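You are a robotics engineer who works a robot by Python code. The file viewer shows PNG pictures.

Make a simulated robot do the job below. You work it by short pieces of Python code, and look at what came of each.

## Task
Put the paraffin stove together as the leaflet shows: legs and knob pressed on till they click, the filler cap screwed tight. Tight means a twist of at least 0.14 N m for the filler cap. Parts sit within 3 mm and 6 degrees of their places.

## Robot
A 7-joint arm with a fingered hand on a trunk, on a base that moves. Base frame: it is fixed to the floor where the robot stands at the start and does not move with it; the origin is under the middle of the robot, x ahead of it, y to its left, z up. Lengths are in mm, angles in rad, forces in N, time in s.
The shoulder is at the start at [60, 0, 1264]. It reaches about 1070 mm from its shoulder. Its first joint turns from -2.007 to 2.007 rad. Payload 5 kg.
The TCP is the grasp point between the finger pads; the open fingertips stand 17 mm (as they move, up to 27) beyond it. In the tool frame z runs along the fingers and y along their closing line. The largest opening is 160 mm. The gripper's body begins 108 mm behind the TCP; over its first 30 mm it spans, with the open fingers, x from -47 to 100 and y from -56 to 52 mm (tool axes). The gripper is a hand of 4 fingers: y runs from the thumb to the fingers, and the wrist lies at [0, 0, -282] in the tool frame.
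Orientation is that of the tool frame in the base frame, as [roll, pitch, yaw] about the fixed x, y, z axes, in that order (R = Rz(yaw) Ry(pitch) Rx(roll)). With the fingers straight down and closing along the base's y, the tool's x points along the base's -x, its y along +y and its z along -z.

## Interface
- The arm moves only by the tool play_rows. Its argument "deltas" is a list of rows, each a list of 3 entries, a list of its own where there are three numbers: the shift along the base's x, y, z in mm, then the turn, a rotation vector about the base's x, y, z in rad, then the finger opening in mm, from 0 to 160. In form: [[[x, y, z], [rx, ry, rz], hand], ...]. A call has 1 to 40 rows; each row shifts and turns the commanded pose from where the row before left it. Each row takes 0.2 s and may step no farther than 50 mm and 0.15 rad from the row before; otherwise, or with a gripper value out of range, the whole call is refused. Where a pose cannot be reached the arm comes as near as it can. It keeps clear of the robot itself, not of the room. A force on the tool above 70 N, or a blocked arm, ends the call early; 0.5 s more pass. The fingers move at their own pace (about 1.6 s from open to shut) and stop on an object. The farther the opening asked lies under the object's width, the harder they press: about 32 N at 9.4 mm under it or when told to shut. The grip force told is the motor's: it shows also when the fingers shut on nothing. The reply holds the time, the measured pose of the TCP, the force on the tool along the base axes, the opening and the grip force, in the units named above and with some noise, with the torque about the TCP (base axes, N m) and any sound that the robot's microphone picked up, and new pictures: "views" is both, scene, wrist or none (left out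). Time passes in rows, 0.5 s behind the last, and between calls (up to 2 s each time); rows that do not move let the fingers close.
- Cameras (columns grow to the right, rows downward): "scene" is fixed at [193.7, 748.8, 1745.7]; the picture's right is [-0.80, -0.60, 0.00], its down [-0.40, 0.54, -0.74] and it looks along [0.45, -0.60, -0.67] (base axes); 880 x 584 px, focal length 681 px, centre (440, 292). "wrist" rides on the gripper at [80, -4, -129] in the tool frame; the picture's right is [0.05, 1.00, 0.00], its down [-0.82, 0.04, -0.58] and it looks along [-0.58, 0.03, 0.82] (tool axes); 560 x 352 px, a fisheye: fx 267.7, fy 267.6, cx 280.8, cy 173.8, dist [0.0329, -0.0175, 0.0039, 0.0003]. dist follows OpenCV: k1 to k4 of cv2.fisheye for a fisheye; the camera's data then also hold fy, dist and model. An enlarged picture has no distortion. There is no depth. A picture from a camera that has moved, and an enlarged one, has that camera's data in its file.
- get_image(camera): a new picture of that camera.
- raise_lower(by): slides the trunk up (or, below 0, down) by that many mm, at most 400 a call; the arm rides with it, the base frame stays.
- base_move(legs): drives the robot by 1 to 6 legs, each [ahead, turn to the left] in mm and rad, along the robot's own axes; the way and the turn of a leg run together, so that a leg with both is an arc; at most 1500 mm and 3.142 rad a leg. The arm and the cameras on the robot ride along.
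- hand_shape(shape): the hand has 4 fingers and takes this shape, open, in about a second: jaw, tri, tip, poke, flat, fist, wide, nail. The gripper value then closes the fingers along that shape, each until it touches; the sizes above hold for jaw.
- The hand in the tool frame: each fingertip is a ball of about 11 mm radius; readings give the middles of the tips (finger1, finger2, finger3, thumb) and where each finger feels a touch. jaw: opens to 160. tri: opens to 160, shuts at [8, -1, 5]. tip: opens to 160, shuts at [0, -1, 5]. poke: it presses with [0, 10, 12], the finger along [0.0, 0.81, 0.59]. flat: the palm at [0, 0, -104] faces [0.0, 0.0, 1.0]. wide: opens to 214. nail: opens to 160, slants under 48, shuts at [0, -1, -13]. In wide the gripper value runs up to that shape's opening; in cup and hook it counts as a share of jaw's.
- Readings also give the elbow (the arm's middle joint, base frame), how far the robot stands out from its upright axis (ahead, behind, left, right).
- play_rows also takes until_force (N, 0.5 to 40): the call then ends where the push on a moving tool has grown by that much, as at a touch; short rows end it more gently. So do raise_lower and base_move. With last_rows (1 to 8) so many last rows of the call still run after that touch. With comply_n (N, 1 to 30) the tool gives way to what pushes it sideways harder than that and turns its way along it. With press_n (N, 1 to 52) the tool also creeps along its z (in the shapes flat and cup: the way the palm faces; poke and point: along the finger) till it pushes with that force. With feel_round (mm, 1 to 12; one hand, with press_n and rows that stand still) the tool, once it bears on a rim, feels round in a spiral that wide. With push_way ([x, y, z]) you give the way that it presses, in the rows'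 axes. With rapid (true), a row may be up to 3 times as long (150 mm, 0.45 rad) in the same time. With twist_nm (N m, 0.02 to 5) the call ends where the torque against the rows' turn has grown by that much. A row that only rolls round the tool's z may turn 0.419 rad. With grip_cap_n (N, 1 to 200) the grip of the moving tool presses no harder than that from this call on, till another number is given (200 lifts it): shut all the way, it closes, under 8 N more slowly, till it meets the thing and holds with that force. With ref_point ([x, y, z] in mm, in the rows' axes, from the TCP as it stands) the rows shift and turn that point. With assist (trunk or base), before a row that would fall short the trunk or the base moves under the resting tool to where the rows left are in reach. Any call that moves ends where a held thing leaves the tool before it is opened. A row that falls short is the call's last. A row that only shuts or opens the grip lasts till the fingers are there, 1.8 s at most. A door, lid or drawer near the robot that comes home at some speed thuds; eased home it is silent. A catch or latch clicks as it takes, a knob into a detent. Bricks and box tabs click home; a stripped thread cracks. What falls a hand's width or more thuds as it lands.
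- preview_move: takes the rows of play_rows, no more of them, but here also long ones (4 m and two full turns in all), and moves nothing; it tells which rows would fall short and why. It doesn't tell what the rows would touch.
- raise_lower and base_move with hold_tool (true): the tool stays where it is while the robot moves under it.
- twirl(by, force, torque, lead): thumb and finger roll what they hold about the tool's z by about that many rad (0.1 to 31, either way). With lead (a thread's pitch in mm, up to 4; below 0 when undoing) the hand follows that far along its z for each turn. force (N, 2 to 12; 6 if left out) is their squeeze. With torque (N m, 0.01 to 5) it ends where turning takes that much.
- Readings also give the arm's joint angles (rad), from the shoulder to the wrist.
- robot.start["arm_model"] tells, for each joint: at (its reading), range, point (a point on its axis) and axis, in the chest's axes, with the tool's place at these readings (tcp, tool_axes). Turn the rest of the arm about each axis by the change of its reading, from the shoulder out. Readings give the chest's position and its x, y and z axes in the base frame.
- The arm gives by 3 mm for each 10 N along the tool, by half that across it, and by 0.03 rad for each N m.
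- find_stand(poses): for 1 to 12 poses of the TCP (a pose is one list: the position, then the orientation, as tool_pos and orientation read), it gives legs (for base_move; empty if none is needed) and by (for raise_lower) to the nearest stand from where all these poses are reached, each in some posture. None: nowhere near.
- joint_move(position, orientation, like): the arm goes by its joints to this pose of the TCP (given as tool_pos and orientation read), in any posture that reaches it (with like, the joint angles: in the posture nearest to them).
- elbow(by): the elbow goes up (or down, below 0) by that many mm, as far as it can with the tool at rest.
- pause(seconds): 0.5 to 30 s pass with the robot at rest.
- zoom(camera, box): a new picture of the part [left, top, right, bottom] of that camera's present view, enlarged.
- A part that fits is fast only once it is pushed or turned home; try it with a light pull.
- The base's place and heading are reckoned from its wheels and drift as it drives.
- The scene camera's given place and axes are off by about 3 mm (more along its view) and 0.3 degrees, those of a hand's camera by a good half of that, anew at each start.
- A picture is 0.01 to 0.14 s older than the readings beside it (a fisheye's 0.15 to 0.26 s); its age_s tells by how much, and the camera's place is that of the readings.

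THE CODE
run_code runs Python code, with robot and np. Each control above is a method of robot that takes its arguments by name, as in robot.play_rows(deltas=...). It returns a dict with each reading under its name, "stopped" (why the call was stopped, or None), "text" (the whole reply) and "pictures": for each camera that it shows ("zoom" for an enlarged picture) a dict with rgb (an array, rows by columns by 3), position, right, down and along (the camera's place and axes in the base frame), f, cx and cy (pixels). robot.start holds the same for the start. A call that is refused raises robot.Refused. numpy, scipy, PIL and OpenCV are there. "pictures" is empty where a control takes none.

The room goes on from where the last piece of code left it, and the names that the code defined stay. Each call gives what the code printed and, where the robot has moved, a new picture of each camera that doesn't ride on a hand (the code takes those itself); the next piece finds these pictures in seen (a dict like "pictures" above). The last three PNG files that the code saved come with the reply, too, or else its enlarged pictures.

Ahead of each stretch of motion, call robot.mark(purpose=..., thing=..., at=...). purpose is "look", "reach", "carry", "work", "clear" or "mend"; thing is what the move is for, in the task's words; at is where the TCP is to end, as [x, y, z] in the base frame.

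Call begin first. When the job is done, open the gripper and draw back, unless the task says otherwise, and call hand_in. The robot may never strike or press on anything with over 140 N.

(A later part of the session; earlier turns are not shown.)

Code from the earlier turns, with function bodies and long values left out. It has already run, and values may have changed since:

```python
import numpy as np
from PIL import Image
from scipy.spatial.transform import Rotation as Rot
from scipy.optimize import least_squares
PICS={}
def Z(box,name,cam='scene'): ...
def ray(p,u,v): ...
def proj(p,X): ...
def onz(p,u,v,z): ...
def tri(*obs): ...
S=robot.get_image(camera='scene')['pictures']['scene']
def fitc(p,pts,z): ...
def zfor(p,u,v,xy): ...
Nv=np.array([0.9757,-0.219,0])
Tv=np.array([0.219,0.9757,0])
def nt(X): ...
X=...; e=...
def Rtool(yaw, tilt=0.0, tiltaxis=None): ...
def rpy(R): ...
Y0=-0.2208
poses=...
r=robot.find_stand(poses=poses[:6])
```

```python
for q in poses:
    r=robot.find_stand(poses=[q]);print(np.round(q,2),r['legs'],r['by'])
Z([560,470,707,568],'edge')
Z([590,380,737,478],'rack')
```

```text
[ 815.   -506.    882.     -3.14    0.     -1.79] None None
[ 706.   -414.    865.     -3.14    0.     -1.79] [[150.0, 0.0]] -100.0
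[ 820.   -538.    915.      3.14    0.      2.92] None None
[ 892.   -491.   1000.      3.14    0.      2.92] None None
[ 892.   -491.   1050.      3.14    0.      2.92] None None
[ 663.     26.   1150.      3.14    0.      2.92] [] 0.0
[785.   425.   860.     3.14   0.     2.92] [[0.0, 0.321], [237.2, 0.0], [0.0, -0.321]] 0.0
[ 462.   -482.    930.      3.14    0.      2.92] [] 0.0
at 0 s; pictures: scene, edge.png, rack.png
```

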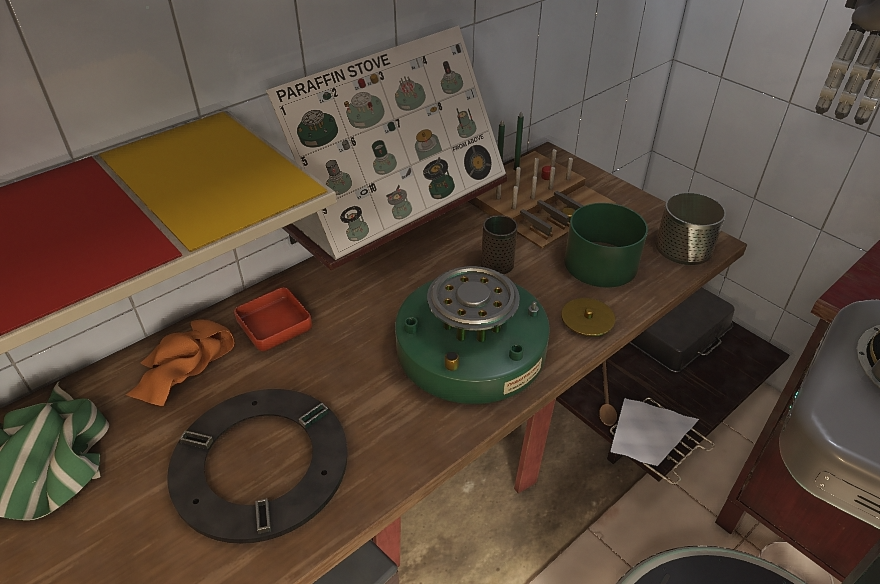

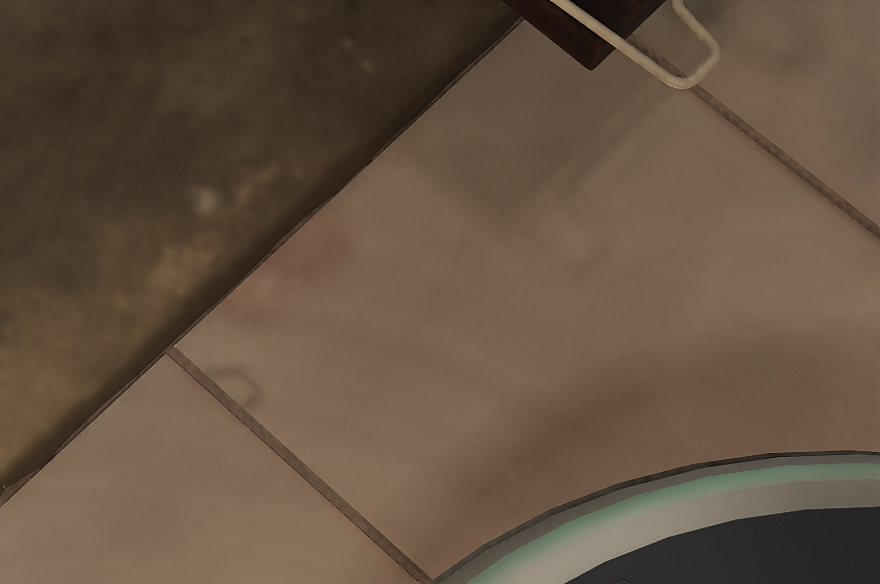

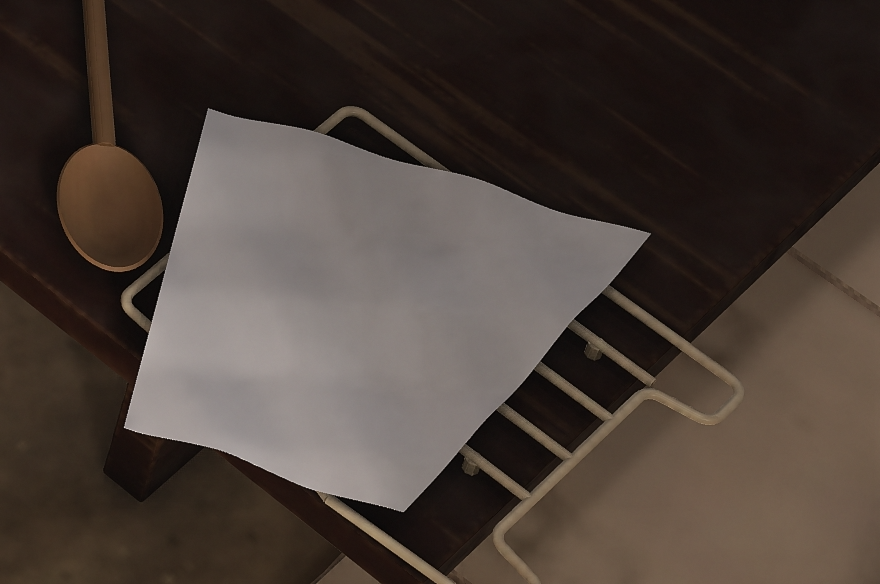

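```python
LOG=[]
def show(r):
    global last
    last=r; LOG.append({k:v for k,v in r.items() if k!='pictures'})
    print(r['text'])
robot.mark(purpose='reach',thing='knob',at=[815,-506,885])
r=robot.hand_shape(shape='tip'); show(r)
Z([700,0,880,160],'hand1')
w=robot.get_image(camera='wrist')['pictures']['wrist']; PICS['W1']=w
Image.fromarray(w['rgb']).resize((1120,704),Image.LANCZOS).save('w.png')
r=robot.base_move(legs=[[220,-0.36]]); show(r)
```

```text
time_s: 0.9
tool_pos: [283.3, -565.8, 1216.9]
orientation: [-3.141, -0.001, -3.141]
contact_force: [0.1, 0.7, 0.5]
moment: [0.0, 0.0, 0.01]
grip_width: 160.0
finger_force: 0.1
shape: tip
fingertips: [[29.4, 124.4, -14.5], [-0.2, 89.9, 7.5], [-29.3, 123.6, -13.6], [-0.4, -93.0, 4.2]]
joint angles: [0.733, 0.597, -0.707, 1.379, -0.07, 1.555, 2.8]
elbow: [223.1, -181.5, 1567.6]
trunk travel left (down, up): [-873.0, 117.0]
robot x, y, heading: [0.3, 0.3, 0.001]
stands out: [345.0, 302.0, 345.0, 674.0]
chest position: [0.5, -0.6, 1263.5]
chest axes: [[1.0, 0.0, 0.0], [0.0, 1.0, 0.0001], [0.0, -0.0001, 1.0]]
time_s: 2.8
tool_pos: [287.5, -667.1, 1217.9]
orientation: [-3.141, -0.002, 2.788]
contact_force: [0.1, -0.1, 0.3]
moment: [0.02, 0.06, -0.01]
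grip_width: 160.0
finger_force: 0.1
shape: tip
fingertips: [[29.4, 123.1, -13.4], [-0.1, 90.0, 6.1], [-29.9, 123.2, -13.4], [-0.4, -93.0, 4.2]]
joint angles: [0.733, 0.597, -0.707, 1.379, -0.07, 1.555, 2.8]
elbow: [365.4, -286.4, 1567.1]
trunk travel left (down, up): [-873.0, 117.0]
robot x, y, heading: [219.4, -37.3, -0.354]
stands out: [345.0, 302.0, 345.0, 675.0]
chest position: [218.2, -39.9, 1262.4]
chest axes: [[0.9386, -0.345, -0.0004], [0.345, 0.9386, 0.0003], [0.0003, -0.0004, 1.0]]
at 3 s; pictures: scene, hand1.png, w.png
```

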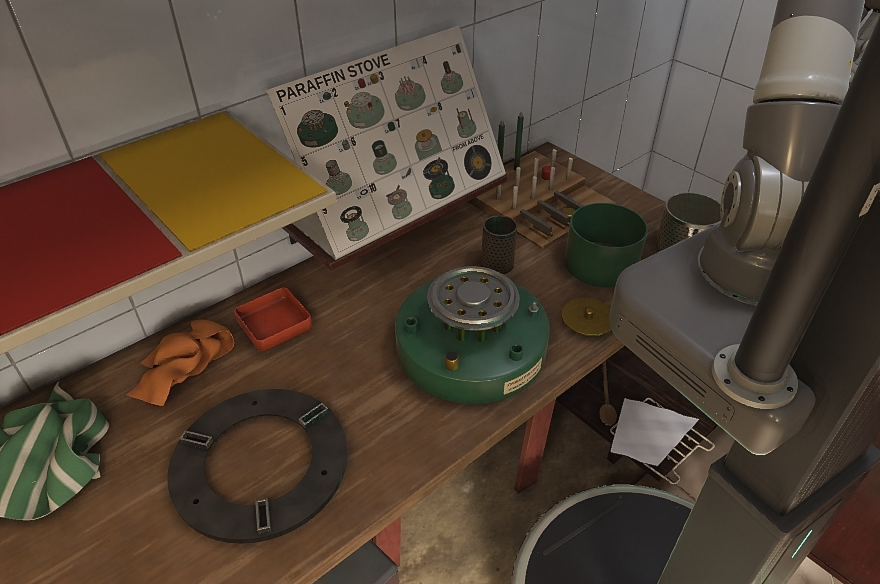

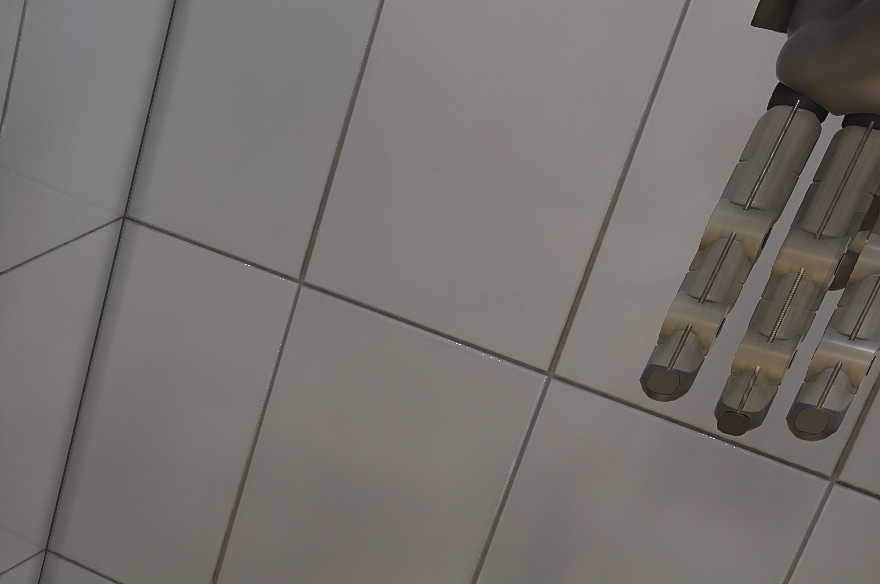

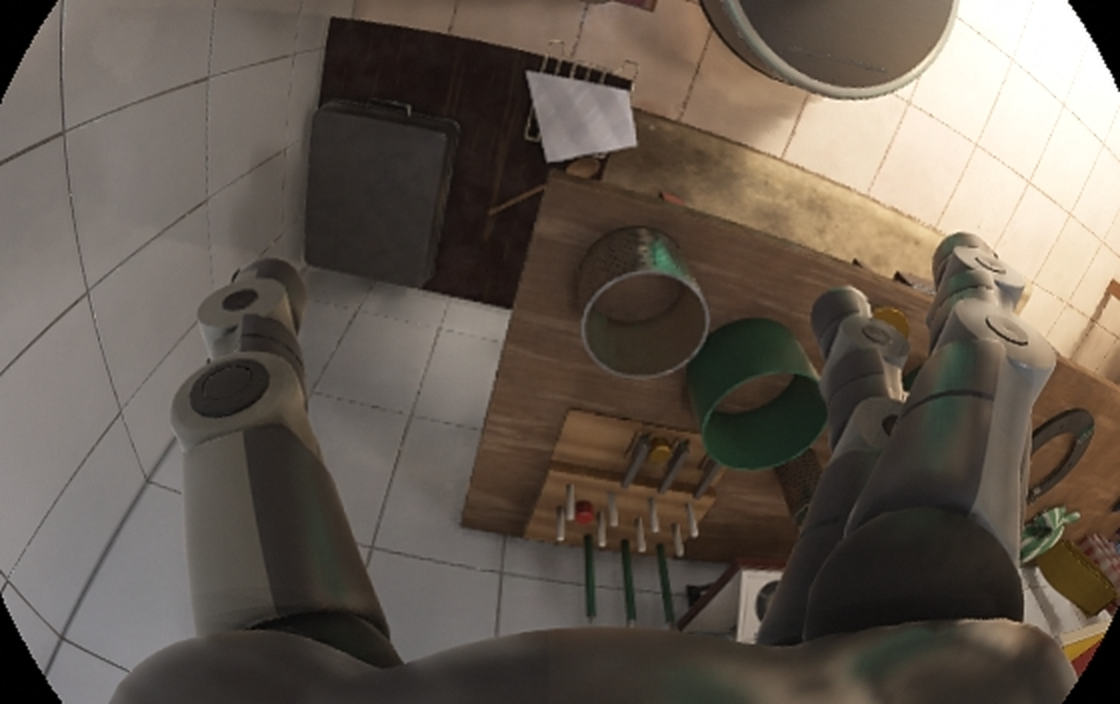

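```python
def pose(r): return np.array(r['tool_pos'],float),Rot.from_euler('xyz',r['orientation']).as_matrix()
P0,R0_=pose(robot.start)
def toolpt(p,u,v,xt,P,R):
    o,d=ray(p,u,v); o=R.T@(o-P); d=R.T@d
    return o+d*(xt-o[0])/d[0]
for n,(u,v,x) in {'f1 pip':(1007,328,42),'f1 dip':(987,262,41),'th pip':(222,388,13),'th dip':(241,298,12),'f2 dip':(879,334,11),'f2 pip':(893,425,12),'f2tip':(840,312,0),'thtip':(272,290,0),'f1 base':(915,620,30),'th base':(300,690,0)}.items():
    print(n,toolpt('W1',u/2,v/2,x,P0,R0_))
w=PICS['W1']; print(R0_.T@(w['position']-P0), R0_.T@w['right'],R0_.T@w['down'],R0_.T@w['along'])
def W(name,scale=2):
    r=robot.get_image(camera='wrist'); w=r['pictures']['wrist']; PICS[name]=w
    Image.fromarray(w['rgb']).resize((560*scale,352*scale),Image.LANCZOS).save(name+'.png')
    return r
r=W('W2'); print(r.keys()); print(r['text'])
Z([240,150,440,330],'w2a','wrist')
```

```text
f1 pip [ 42.    86.   -60.12]
f1 dip [ 41.   111.83 -24.17]
th pip [ 13.   -72.13 -52.28]
th dip [ 12.   -88.51 -13.36]
f2 dip [ 11.    90.73 -15.99]
f2 pip [ 12.    73.18 -54.77]
f2tip [ 0.   95.82 14.16]
thtip [  0.   -93.9   12.05]
f1 base [  30.     40.26 -107.65]
th base [   0.    -38.62 -106.15]
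[  81.23   -3.33 -128.62] [ 0.05  1.   -0.  ] [-0.82  0.04 -0.58] [-0.58  0.03  0.82]
dict_keys(['stopped', 'text', 'taken', 'pictures'])
taken
at 3 s; pictures: W2.png, w2a.png
```

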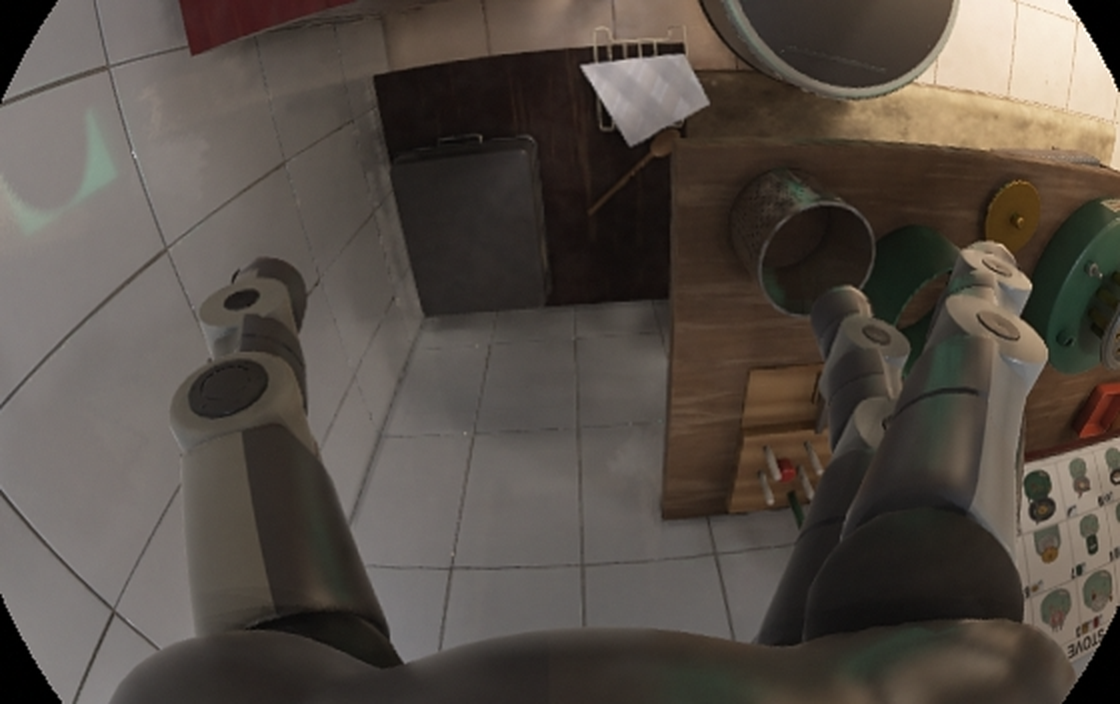

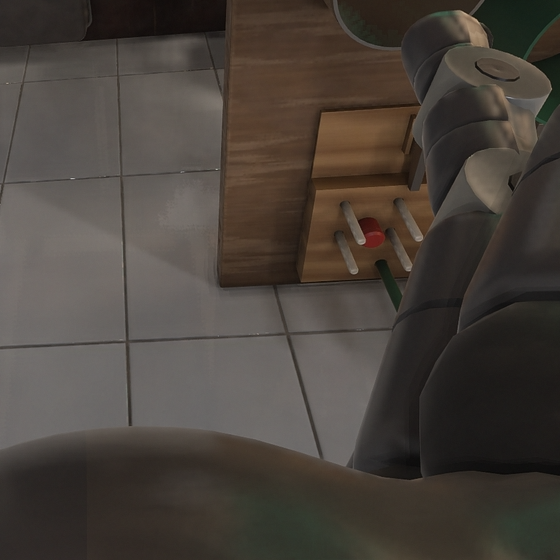

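```python
from scipy.spatial.transform import Slerp
def fromnt(n,t,z): return n*Nv+t*Tv+np.array([0,0,z])
def cur(): return pose(last)
def plan(wps,start=None,op0=None,vmax=45.,wmax=0.135,acc=22.,blend=40.,vend=None):
    """wps: list of (P,R or None,open or None[,blend]); gives rows on a rounded path, eased at both ends"""
    P,R=start if start is not None else cur()
    o=OP if op0 is None else op0
    pts=[np.array(P,float)];Rs=[R];os_=[o];bl=[0]
    for w in wps:
        pts.append(np.array(w[0],float));Rs.append(Rs[-1] if w[1] is None else w[1]);os_.append(os_[-1] if w[2] is None else w[2]); bl.append(w[3] if len(w)>3 else blend)
    k=len(pts)-1
    sl=Slerp(np.arange(k+1),Rot.from_matrix(np.array(Rs)))
    L=[np.linalg.norm(pts[i+1]-pts[i]) for i in range(k)]
    lin=lambda s: (lambda i: pts[i]+(s-i)*(pts[i+1]-pts[i]))(min(int(s),k-1))
    ss=np.linspace(0,k,400*k+1); X=np.array([lin(s) for s in ss])
    for i in range(1,k):
        if bl[i]<=0 or min(L[i-1],L[i])<1e-6: continue
        a=min(bl[i]/L[i-1],0.5); b=min(bl[i]/L[i],0.5)
        m=(ss>=i-a)&(ss<=i+b); u=np.where(ss[m]<i,0.5*(ss[m]-(i-a))/a,0.5+0.5*(ss[m]-i)/b)[:,None]
        X[m]=(1-u)**2*lin(i-a)+2*u*(1-u)*pts[i]+u**2*lin(i+b)
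    Q=sl(ss); O=np.interp(ss,np.arange(k+1),os_)
    d=np.maximum.reduce([np.linalg.norm(np.diff(X,axis=0),axis=1),(Q[1:]*Q[:-1].inv()).magnitude()*vmax/wmax,np.abs(np.diff(O))*vmax/22.,np.full(len(ss)-1,1e-9)])
    c=np.r_[0,np.cumsum(d)]; T=c[-1]
    a2=acc if vend is None else vend
    sg=(np.arange(4000)+0.5)/4000*T
    v=np.minimum.reduce([np.full(4000,vmax),np.sqrt(2*acc*sg),np.sqrt(2*a2*(T-sg))])
    tt=np.r_[0,np.cumsum(T/4000/v)]; n=max(1,int(np.ceil(tt[-1])))
    cs=np.interp(np.linspace(0,tt[-1],n+1),tt,np.linspace(0,T,4001)); s=np.clip(np.interp(cs,c,ss),0,k)
    XX=np.stack([np.interp(s,ss,X[:,j]) for j in range(3)],1); QQ=sl(s); OO=np.interp(s,ss,O)
    rows=[[list(map(float,XX[i+1]-XX[i])),list(map(float,(QQ[i+1]*QQ[i].inv()).as_rotvec())),float(np.clip(OO[i+1],0,214))] for i in range(n)]
    plan.poses=[(XX[i],QQ[i].as_matrix(),OO[i]) for i in range(n+1)]
    return rows
def brief(r):
    global last
    last=r; LOG.append({k:v for k,v in r.items() if k!='pictures'})
    keep=[l for l in r['text'].split('\n') if not l.startswith(('elbow','trunk','robot x','stands','chest','shape'))]
    print(' | '.join(keep))
def play(rows,**kw):
    global OP
    r=robot.play_rows(deltas=rows,**kw); OP=rows[-1][2]; brief(r); return r
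def go(wps,pk={},**kw):
    rows=plan(wps,**pk)
    while len(rows)>40:
        r=play(rows[:40],**kw); rows=rows[40:]
        if r['stopped']: return r
    return play(rows,**kw)
OP=160.
Rk=Rtool(Y0+np.pi/2)
rows=plan([(np.array([780,-520,1075]),Rk,110)])
print(len(rows)); print(robot.preview_move(deltas=rows)['text'])
rows2=plan([(np.array([780,-520,1075]),Rk,110),(np.array([815,-506,960]),Rk,50),(np.array([815,-506,890]),Rk,50)])
print(robot.preview_move(deltas=rows2)['text'])
```

```text
15
every row is in reach
fingertips at the last pose, as now bent (base frame): [[654.0, -523.0, 1088.0], [692.0, -501.0, 1069.0], [667.0, -465.0, 1088.0], [871.0, -541.0, 1071.0]]
every row is in reach
fingertips at the last pose, as now bent (base frame): [[688.0, -509.0, 902.0], [727.0, -486.0, 883.0], [701.0, -450.0, 902.0], [906.0, -526.0, 885.0]]
at 3 s; pictures: scene
```

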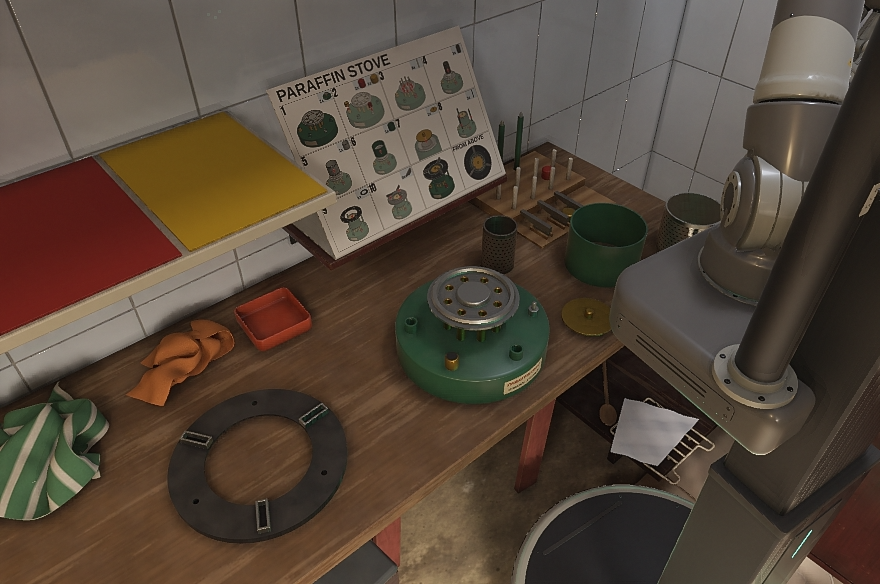

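```python
Z([355,195,425,265],'w2b','wrist'); Z([480,80,560,190],'w2c','wrist'); Z([355,70,450,165],'w2d','wrist')
robot.mark(purpose='reach',thing='knob',at=[815,-506,890])
r=go([(np.array([780,-520,1075]),Rk,110)])
W('W3'); Z([160,60,400,300],'w3a','wrist'); Z([520,0,740,146],'h3')
```

```text
time_s: 6.3 | tool_pos: [779.4, -518.5, 1074.2] | orientation: [-3.142, 0.001, -1.791] | contact_force: [0.7, 0.7, -0.3] | moment: [-0.02, 0.0, 0.02] | grip_width: 109.2 | finger_force: 0.2 | fingertips: [[29.8, 116.0, -8.3], [0.0, 65.8, 6.2], [-30.1, 116.5, -7.6], [-0.2, -68.1, 4.3]] | joint angles: [0.264, 0.846, -0.218, 1.192, -0.19, 1.323, 2.149] | joints allow a turn about the tool's z of: [2.094, -5.585]
at 6 s; pictures: scene, W3.png, w3a.png, h3.png
```

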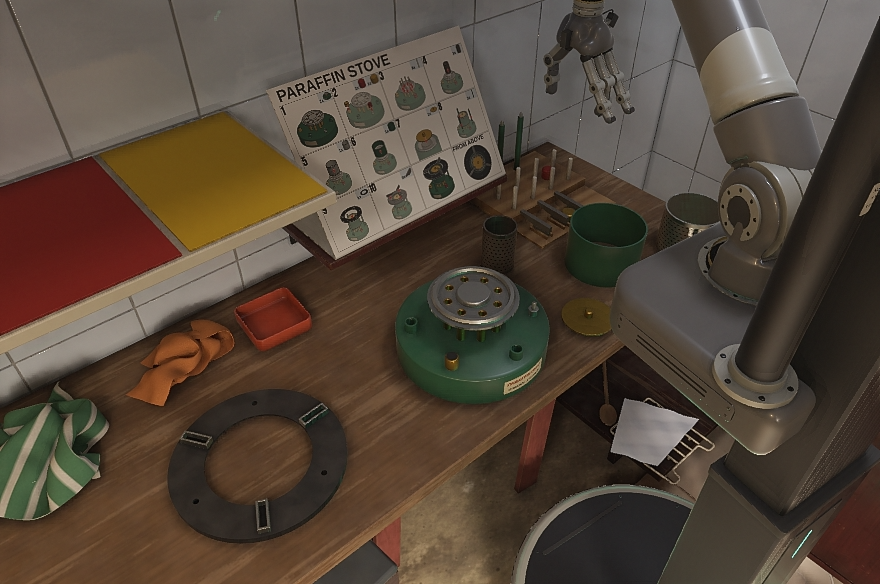

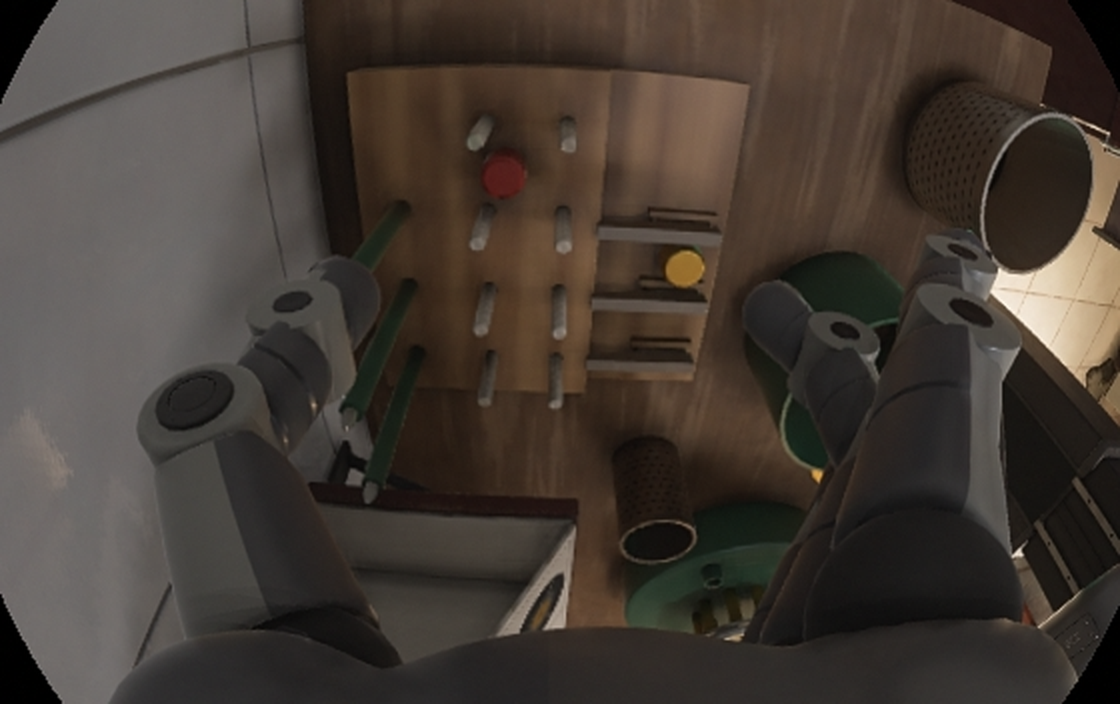

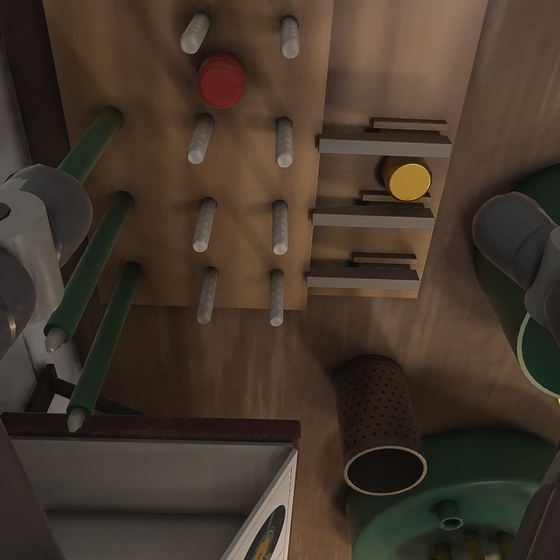

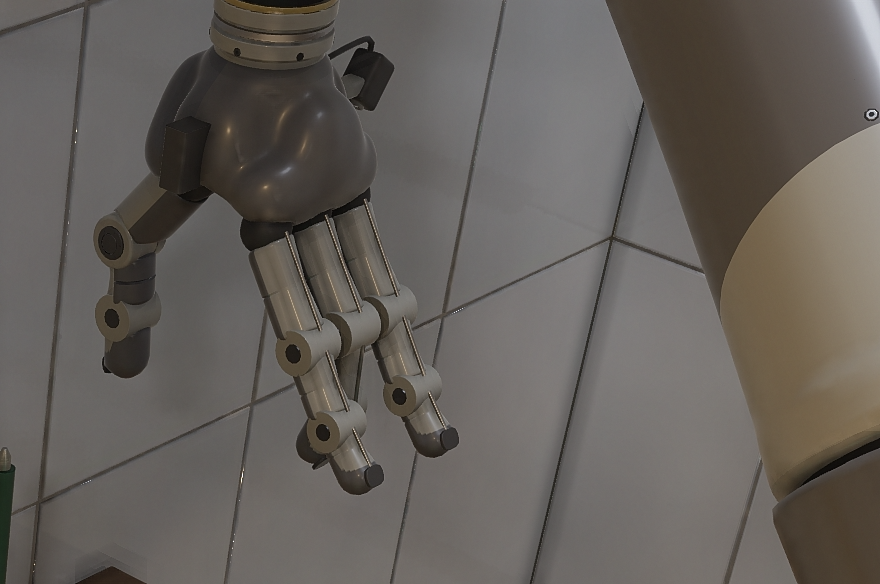

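```python
P3,R3=cur()
for n,(u,v,x) in {'f1 pip':(971,313,42),'f1 dip':(961,251,41),'th pip':(194,400,13),'th dip':(291,301,12),'f2 dip':(844,330,11)}.items():
    print(n,toolpt('W3',u/2,v/2,x,P3,R3))
Z([220,45,305,130],'w3b','wrist'); Z([220,130,305,215],'w3c','wrist'); Z([285,95,380,195],'w3d','wrist')
```

```text
f1 pip [ 42.    75.38 -58.83]
f1 dip [ 41.   101.5  -23.19]
th pip [ 13.   -77.72 -59.76]
th dip [ 12.   -72.5  -17.81]
f2 dip [ 11.    76.38 -17.97]
at 6 s; pictures: w3b.png, w3c.png, w3d.png
```

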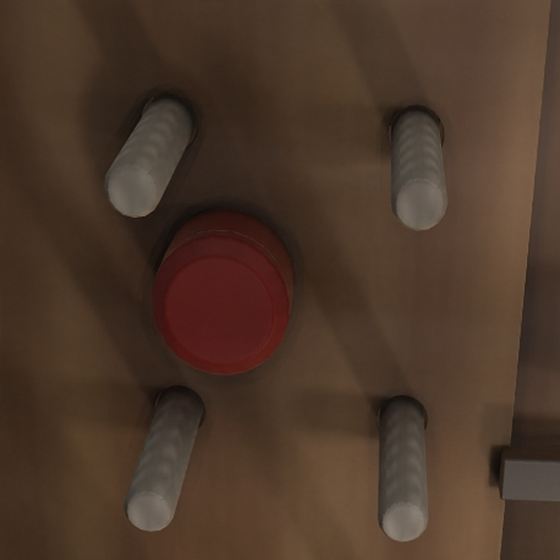

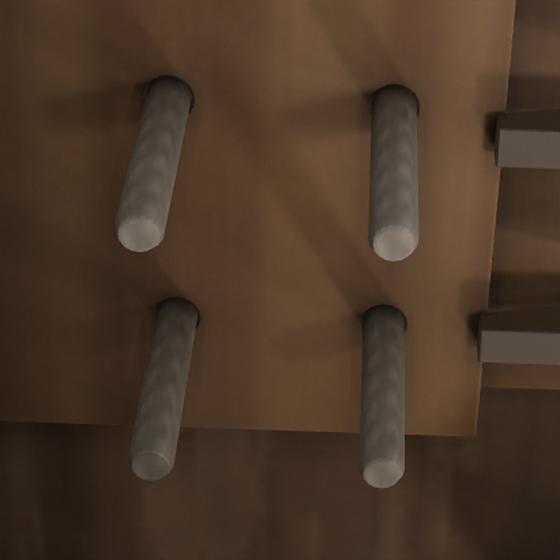

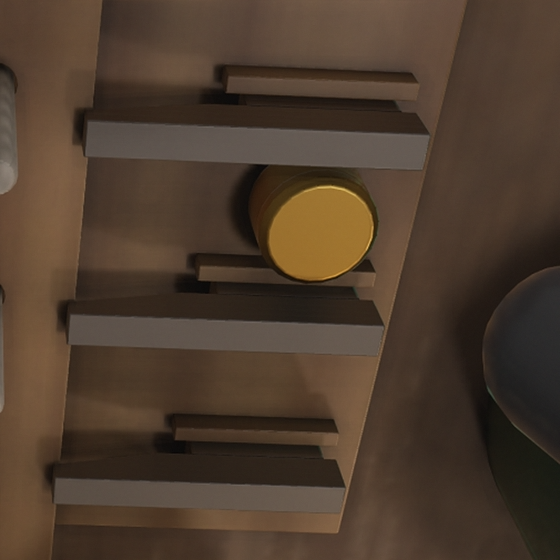

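```python
Z([150,90,230,260],'w3e','wrist'); Z([265,210,385,330],'w3f','wrist'); Z([440,10,560,150],'w3g','wrist')
```

```text
at 6 s; pictures: w3e.png, w3f.png, w3g.png
```

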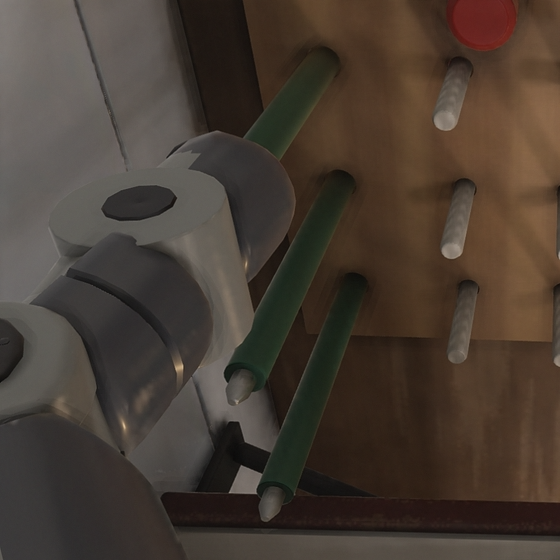

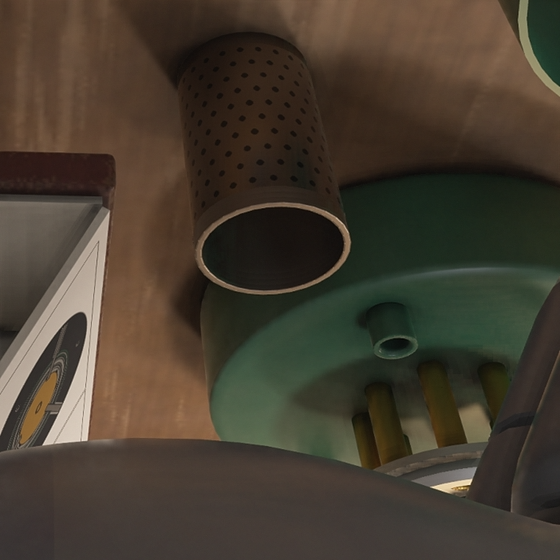

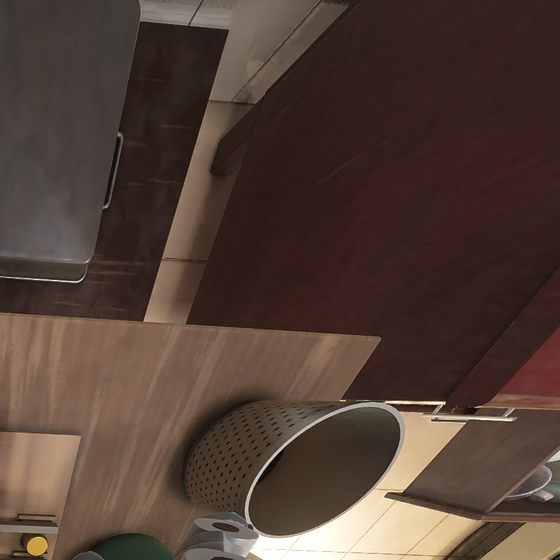

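```python
for n in ('w2b','w2c','w2d'): Image.fromarray(PICS[n]['rgb']).save(n+'_.png')
```

```text
at 6 s; pictures: w2b_.png, w2c_.png, w2d_.png
```

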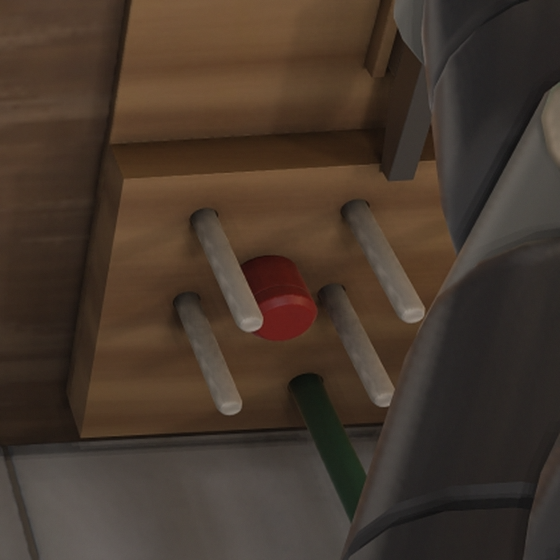

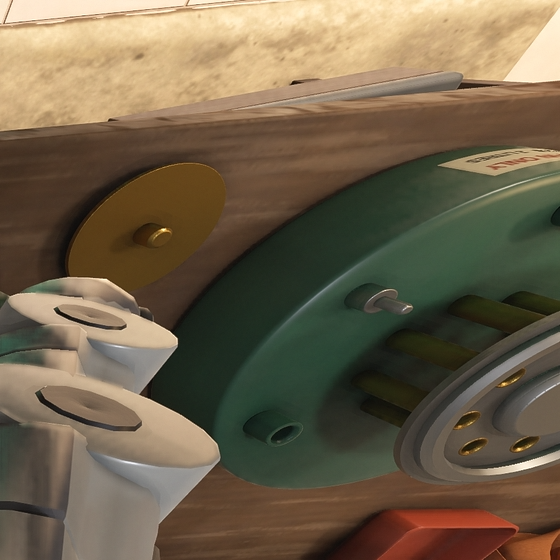

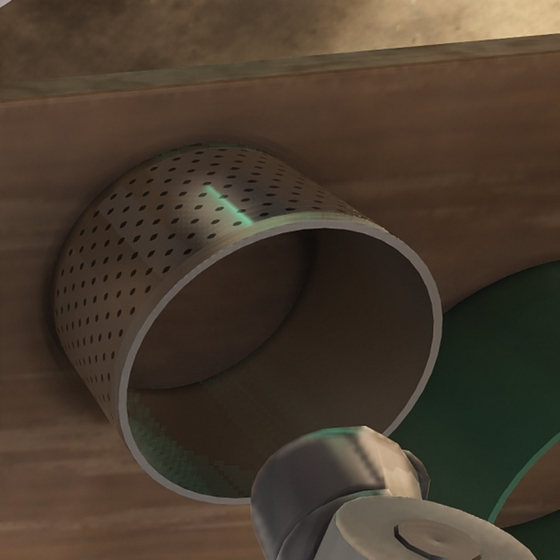

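```python
OBS={}
def ob(pt,*lst):
    for pic,u,v in lst: OBS.setdefault(pt,[]).append((pic,u,v))
ob('wf0',('t1',602,320),('w0a',155,251),('w2b',250,322),('w3b',421,205))
ob('wf1',('t1',496,374),('w0a',233,265),('w2b',412,312),('w3b',404,522))
ob('wf2',('t1',387,430),('w0a',309,278),('w3c',394,243))
ob('wf3',('t1',273,489),('w0a',383,291),('w3c',383,474))
ob('wb0',('t1',505,269),('w0a',137,291),('w2b',229,405),('w3b',132,190))
ob('wb1',('t1',400,322),('w0a',212,304),('w2b',381,397),('w3b',149,511))
ob('wb2',('t1',290,376),('w0a',286,316),('w3c',140,235))
ob('wb3',('w0a',358,328),('w3c',151,466))
ob('knob',('t1',467,378),('w0a',178,251),('w2b',283,321),('w3b',220,313))
ob('tc1',('t1',691,437),('w0a',118,164),('w2b',123,178))
ob('tc2',('t1',387,274),('w0a',71,291),('w2b',81,437))
ob('tc3',('w3c',476,436),('w0a',421,220))
ob('lt1',('t2',812,225),('w0a',153,55),('w3g',81,435))
ob('lt2',('t2',372,488),('w3d',339,532))
ob('s0a',('t2',461,153),('w3d',86,120));ob('s0b',('t2',443,163),('w3d',86,156))
ob('s1a',('t2',362,207),('w3d',69,314));ob('s1b',('t2',344,217),('w3d',69,345))
ob('s2a',('t2',259,262),('w3d',55,476));ob('s2b',('t2',241,272),('w3d',55,504))
ob('s1c',('t2',534,307),('w3d',383,325));ob('s1d',('t2',517,319),('w3d',381,355))
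ob('s2c',('t2',432,367),('w3d',345,487));ob('s2d',('t2',414,378),('w3d',343,512))
ob('cap',('t2',531,275),('w0a',313,137),('w3d',320,231))
ob('leg0',('t1',306,43),('w0a',196,470));ob('leg1',('t1',193,94),('w3e',233,400));ob('leg2',('w3e',266,518),('w0a',349,490))
ob('sockC',('w3f',395,346),('w2c',285,434))
ob('stem',('tk1',803,311),('w2c',407,309))
ob('tabFR',('os',641,441),('w3g',381,338),('w0b',48,17))
ob('leafBR',('t1',215,408),('w3f',109,209),('w0a',483,372))
# camera bookkeeping
def camkey(p):
    if abs(p['position'][2]-1745.7)<0.2 and abs(p['position'][0]-193.7)<0.2: return 'S'
    return tuple(np.round(p['position']/3).astype(int))
def Mc(p): return np.array([p['right'],p['down'],p['along']]).T
VIEW={}
def viewof(name):
    if name in VIEW: return VIEW[name]
    p=PICS[name]
    if camkey(p)=='S': v='S'
    elif name[0] in 'wW': v='w'+''.join(c for c in name[1:] if c.isdigit())
    VIEW[name]=v; return v
CAL={'S':np.zeros(6),'mount':np.zeros(6),'drift':np.zeros(3)}
def corr(name,cal=None):
    cal=CAL if cal is None else cal
    p=dict(PICS[name]); v=viewof(name); M=Mc(p); pos=np.array(p['position'],float)
    if v=='S':
        pos=pos+cal['S'][:3]; M=Rot.from_rotvec(cal['S'][3:]).as_matrix()@M
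    else:
        pos=pos+M@cal['mount'][:3]; M=M@Rot.from_rotvec(cal['mount'][3:]).as_matrix()
        if v in cal: pos=pos+cal[v][:3]; M=Rot.from_rotvec(cal[v][3:]).as_matrix()@M
        if v in('w0','w1'):
            Rz=Rot.from_rotvec([0,0,cal['drift'][2]]).as_matrix(); pos=Rz@pos+np.r_[cal['drift'][:2],0]; M=Rz@M
    p['position']=pos; p['right'],p['down'],p['along']=M.T
    return p
EXTRA=[]
def BA(verbose=True):
    global PTS
    names=list(OBS); pics=sorted({o[0] for n in names for o in OBS[n]})
    views=sorted({viewof(p) for p in pics}-{'S'})
    keys=[('S',6,[4,4,4,.006,.006,.007]),('mount',6,[1.7,1.7,2.2,.003,.003,.003]),('drift',3,[3,3,.005])]+[(v,6,[.4,.4,.4,.0008,.0008,.0008]) for v in views]
    sig=np.concatenate([k[2] for k in keys]); nc=len(sig)
    X0=np.concatenate([tri(*[(corr(p),u,v) for p,u,v in OBS[n]])[0] for n in names])
    def unpack(x):
        cal={};i=0
        for k,n,_ in keys: cal[k]=x[i:i+n]*sig[i:i+n]; i+=n
        return cal,dict(zip(names,x[nc:].reshape(-1,3)))
    bypic={p:[(n,u,v) for n in names for q,u,v in OBS[n] if q==p] for p in pics}
    def res(x,det=False):
        cal,pts=unpack(x); out=[x[:nc]];D=[]
        for p in pics:
            e=proj(corr(p,cal),np.array([pts[n] for n,_,_ in bypic[p]]))-np.array([[u,v] for _,u,v in bypic[p]])
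            out.append(e.ravel()/1.2)
            if det: D+=[(p,b[0],ee) for b,ee in zip(bypic[p],e)]
        for f in EXTRA: out.append(np.atleast_1d(f(cal,pts)))
        return D if det else np.concatenate(out)
    s=least_squares(res,np.r_[np.zeros(nc),X0],loss='soft_l1',f_scale=2.)
    cal,PTS=unpack(s.x); CAL.update(cal)
    C=np.linalg.inv(s.jac.T@s.jac); sd=np.sqrt(np.diag(C)); BA.sd=dict(zip(names,sd[nc:].reshape(-1,3)))
    D=res(s.x,True); print('rms px',np.sqrt(np.mean([e@e for _,_,e in D])/2),'bad',[(p,n,e.round(1)) for p,n,e in D if np.abs(e).max()>3])
    for k in ('S','mount','drift'): print(k,np.round(CAL[k],4).tolist())
    if verbose:
        for n in names: print(n,PTS[n],nt(PTS[n]),BA.sd[n])
BA()
```

```text
rms px 0.6949546314094018 bad [('w0b', 'tabFR', array([0.3, 3.7]))]
S [-3.8306, 0.2592, 0.9067, 0.0041, -0.0034, 0.0002]
mount [-0.5142, -0.0007, 0.3358, -0.0021, -0.0013, 0.0021]
drift [2.5864, -0.7888, 0.0011]
wf0 [ 774.76 -528.5   922.3 ] [ 871.67 -345.99  922.3 ] [1.1  1.01 2.4 ]
wf1 [ 787.74 -469.82  922.26] [ 871.49 -285.88  922.26] [1.1  1.   2.38]
wf2 [ 800.74 -411.46  922.61] [ 871.39 -226.1   922.61] [1.11 1.05 2.36]
wf3 [ 813.54 -352.48  922.78] [ 870.97 -165.75  922.78] [1.13 1.11 2.34]
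wb0 [ 823.91 -539.46  922.22] [ 922.03 -345.92  922.22] [1.21 1.09 2.47]
wb1 [ 836.7  -480.86  922.29] [ 921.68 -285.94  922.29] [1.2  1.09 2.43]
wb2 [ 849.56 -421.84  922.75] [ 921.29 -225.54  922.75] [1.21 1.13 2.4 ]
wb3 [ 862.59 -362.99  922.49] [ 921.13 -165.27  922.49] [1.31 1.49 2.64]
knob [ 818.96 -507.11  891.05] [ 910.12 -315.43  891.05] [1.18 1.07 2.5 ]
tc1 [ 743.09 -556.94  867.56] [ 847.   -380.67  867.56] [1.21 1.06 2.52]
tc2 [ 903.51 -591.57  868.69] [1011.11 -379.32  868.69] [1.57 1.39 2.66]
tc3 [ 796.67 -314.4   869.12] [ 846.17 -132.29  869.12] [1.14 1.41 2.7 ]
lt1 [ 650.96 -536.4   846.57] [ 752.61 -380.8   846.57] [1.1  1.13 2.54]
lt2 [ 703.62 -292.69  846.69] [ 750.62 -131.48  846.69] [1.   1.   2.43]
s0a [ 766.52 -459.94  874.88] [ 848.62 -280.9   874.88] [1.08 0.99 2.47]
s0b [ 768.02 -450.27  874.68] [ 847.97 -271.13  874.68] [1.07 0.99 2.46]
s1a [ 778.26 -405.86  874.97] [ 848.23 -225.56  874.97] [1.09 1.02 2.44]
s1b [ 779.81 -396.09  875.02] [ 847.6  -215.69  875.02] [1.08 1.02 2.44]
s2a [ 790.07 -352.24  874.97] [ 848.01 -170.66  874.97] [1.1  1.07 2.43]
s2b [ 791.6  -342.26  875.42] [ 847.32 -160.59  875.42] [1.11 1.08 2.42]
s1c [ 694.66 -387.76  874.72] [ 762.7  -226.2   874.72] [0.96 0.91 2.38]
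s1d [ 695.54 -377.9   874.55] [ 761.4  -216.39  874.55] [0.97 0.92 2.38]
s2c [ 706.23 -333.63  874.74] [ 762.13 -170.86  874.74] [0.98 0.96 2.37]
s2d [ 707.43 -324.12  874.81] [ 761.22 -161.32  874.81] [0.99 0.98 2.38]
cap [ 709.42 -415.01  867.09] [ 783.07 -249.56  867.09] [0.98 0.91 2.41]
leg0 [ 894.82 -492.54 1017.48] [ 980.94 -284.6  1017.48] [1.51 1.46 2.4 ]
leg1 [ 908.39 -435.18 1016.24] [ 981.62 -225.67 1016.24] [1.38 1.32 2.28]
leg2 [ 920.32 -377.09 1017.52] [ 980.54 -166.37 1017.52] [1.7  1.71 2.47]
sockC [693.03 -71.9  924.74] [691.94  81.62 924.74] [1.27 1.77 2.55]
stem [585.71 -49.29 932.97] [582.27  80.18 932.97] [1.07 1.23 2.3 ]
tabFR [ 358.31 -573.27  837.79] [ 475.15 -480.87  837.79] [1.16 1.21 2.53]
leafBR [ 808.66 -297.67  987.25] [ 854.2  -113.34  987.25] [1.15 1.2  2.23]
at 6 s; pictures: none, as the robot has not moved
```

```python
print('knob',fitc(corr('w3b'),[(153,305),(290,310),(222,374),(175,355),(270,355)],888))
print('cap',fitc(corr('w3d'),[(259,235),(377,225),(318,281),(325,177),(275,268),(360,263)],865))
print('wick',fitc(corr('w3c'),[(370,238),(418,238),(394,261)],920.5))
Rk=Rtool(Y0+np.pi/2-0.05)
K=PTS['knob']
r=go([(np.array([K[0]-3,K[1],1010]),Rk,50),(np.array([K[0],K[1],950]),Rk,46)])
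W('W4'); Z([190,50,370,230],'w4a','wrist'); Z([470,60,650,180],'h4')
P4,R4=cur()
```

```text
knob (array([ 819.12, -507.32]), np.float64(13.93), array([-0.2,  0.2, -0. ,  0.2, -0.2]))
cap (array([ 709.34, -414.15]), np.float64(15.61), array([ 0.3, -0.1, -0.2, -0.1, -0.3,  0.3]))
wick (array([ 800.85, -410.55]), np.float64(4.81), array([-0., -0.,  0.]))
time_s: 8.2 | tool_pos: [818.5, -509.3, 951.2] | orientation: [3.137, 0.003, -1.842] | contact_force: [-0.6, 0.4, 0.3] | moment: [0.05, 0.0, -0.02] | grip_width: 43.7 | finger_force: 0.0 | fingertips: [[29.5, 122.9, -14.0], [0.1, 29.1, 6.2], [-29.8, 122.9, -14.1], [0.3, -35.6, 3.8]] | joint angles: [0.241, 1.077, -0.183, 1.086, -0.129, 1.173, 2.306] | joints allow a turn about the tool's z of: [1.396, -5.76]
at 8 s; pictures: scene, W4.png, w4a.png, h4.png
```

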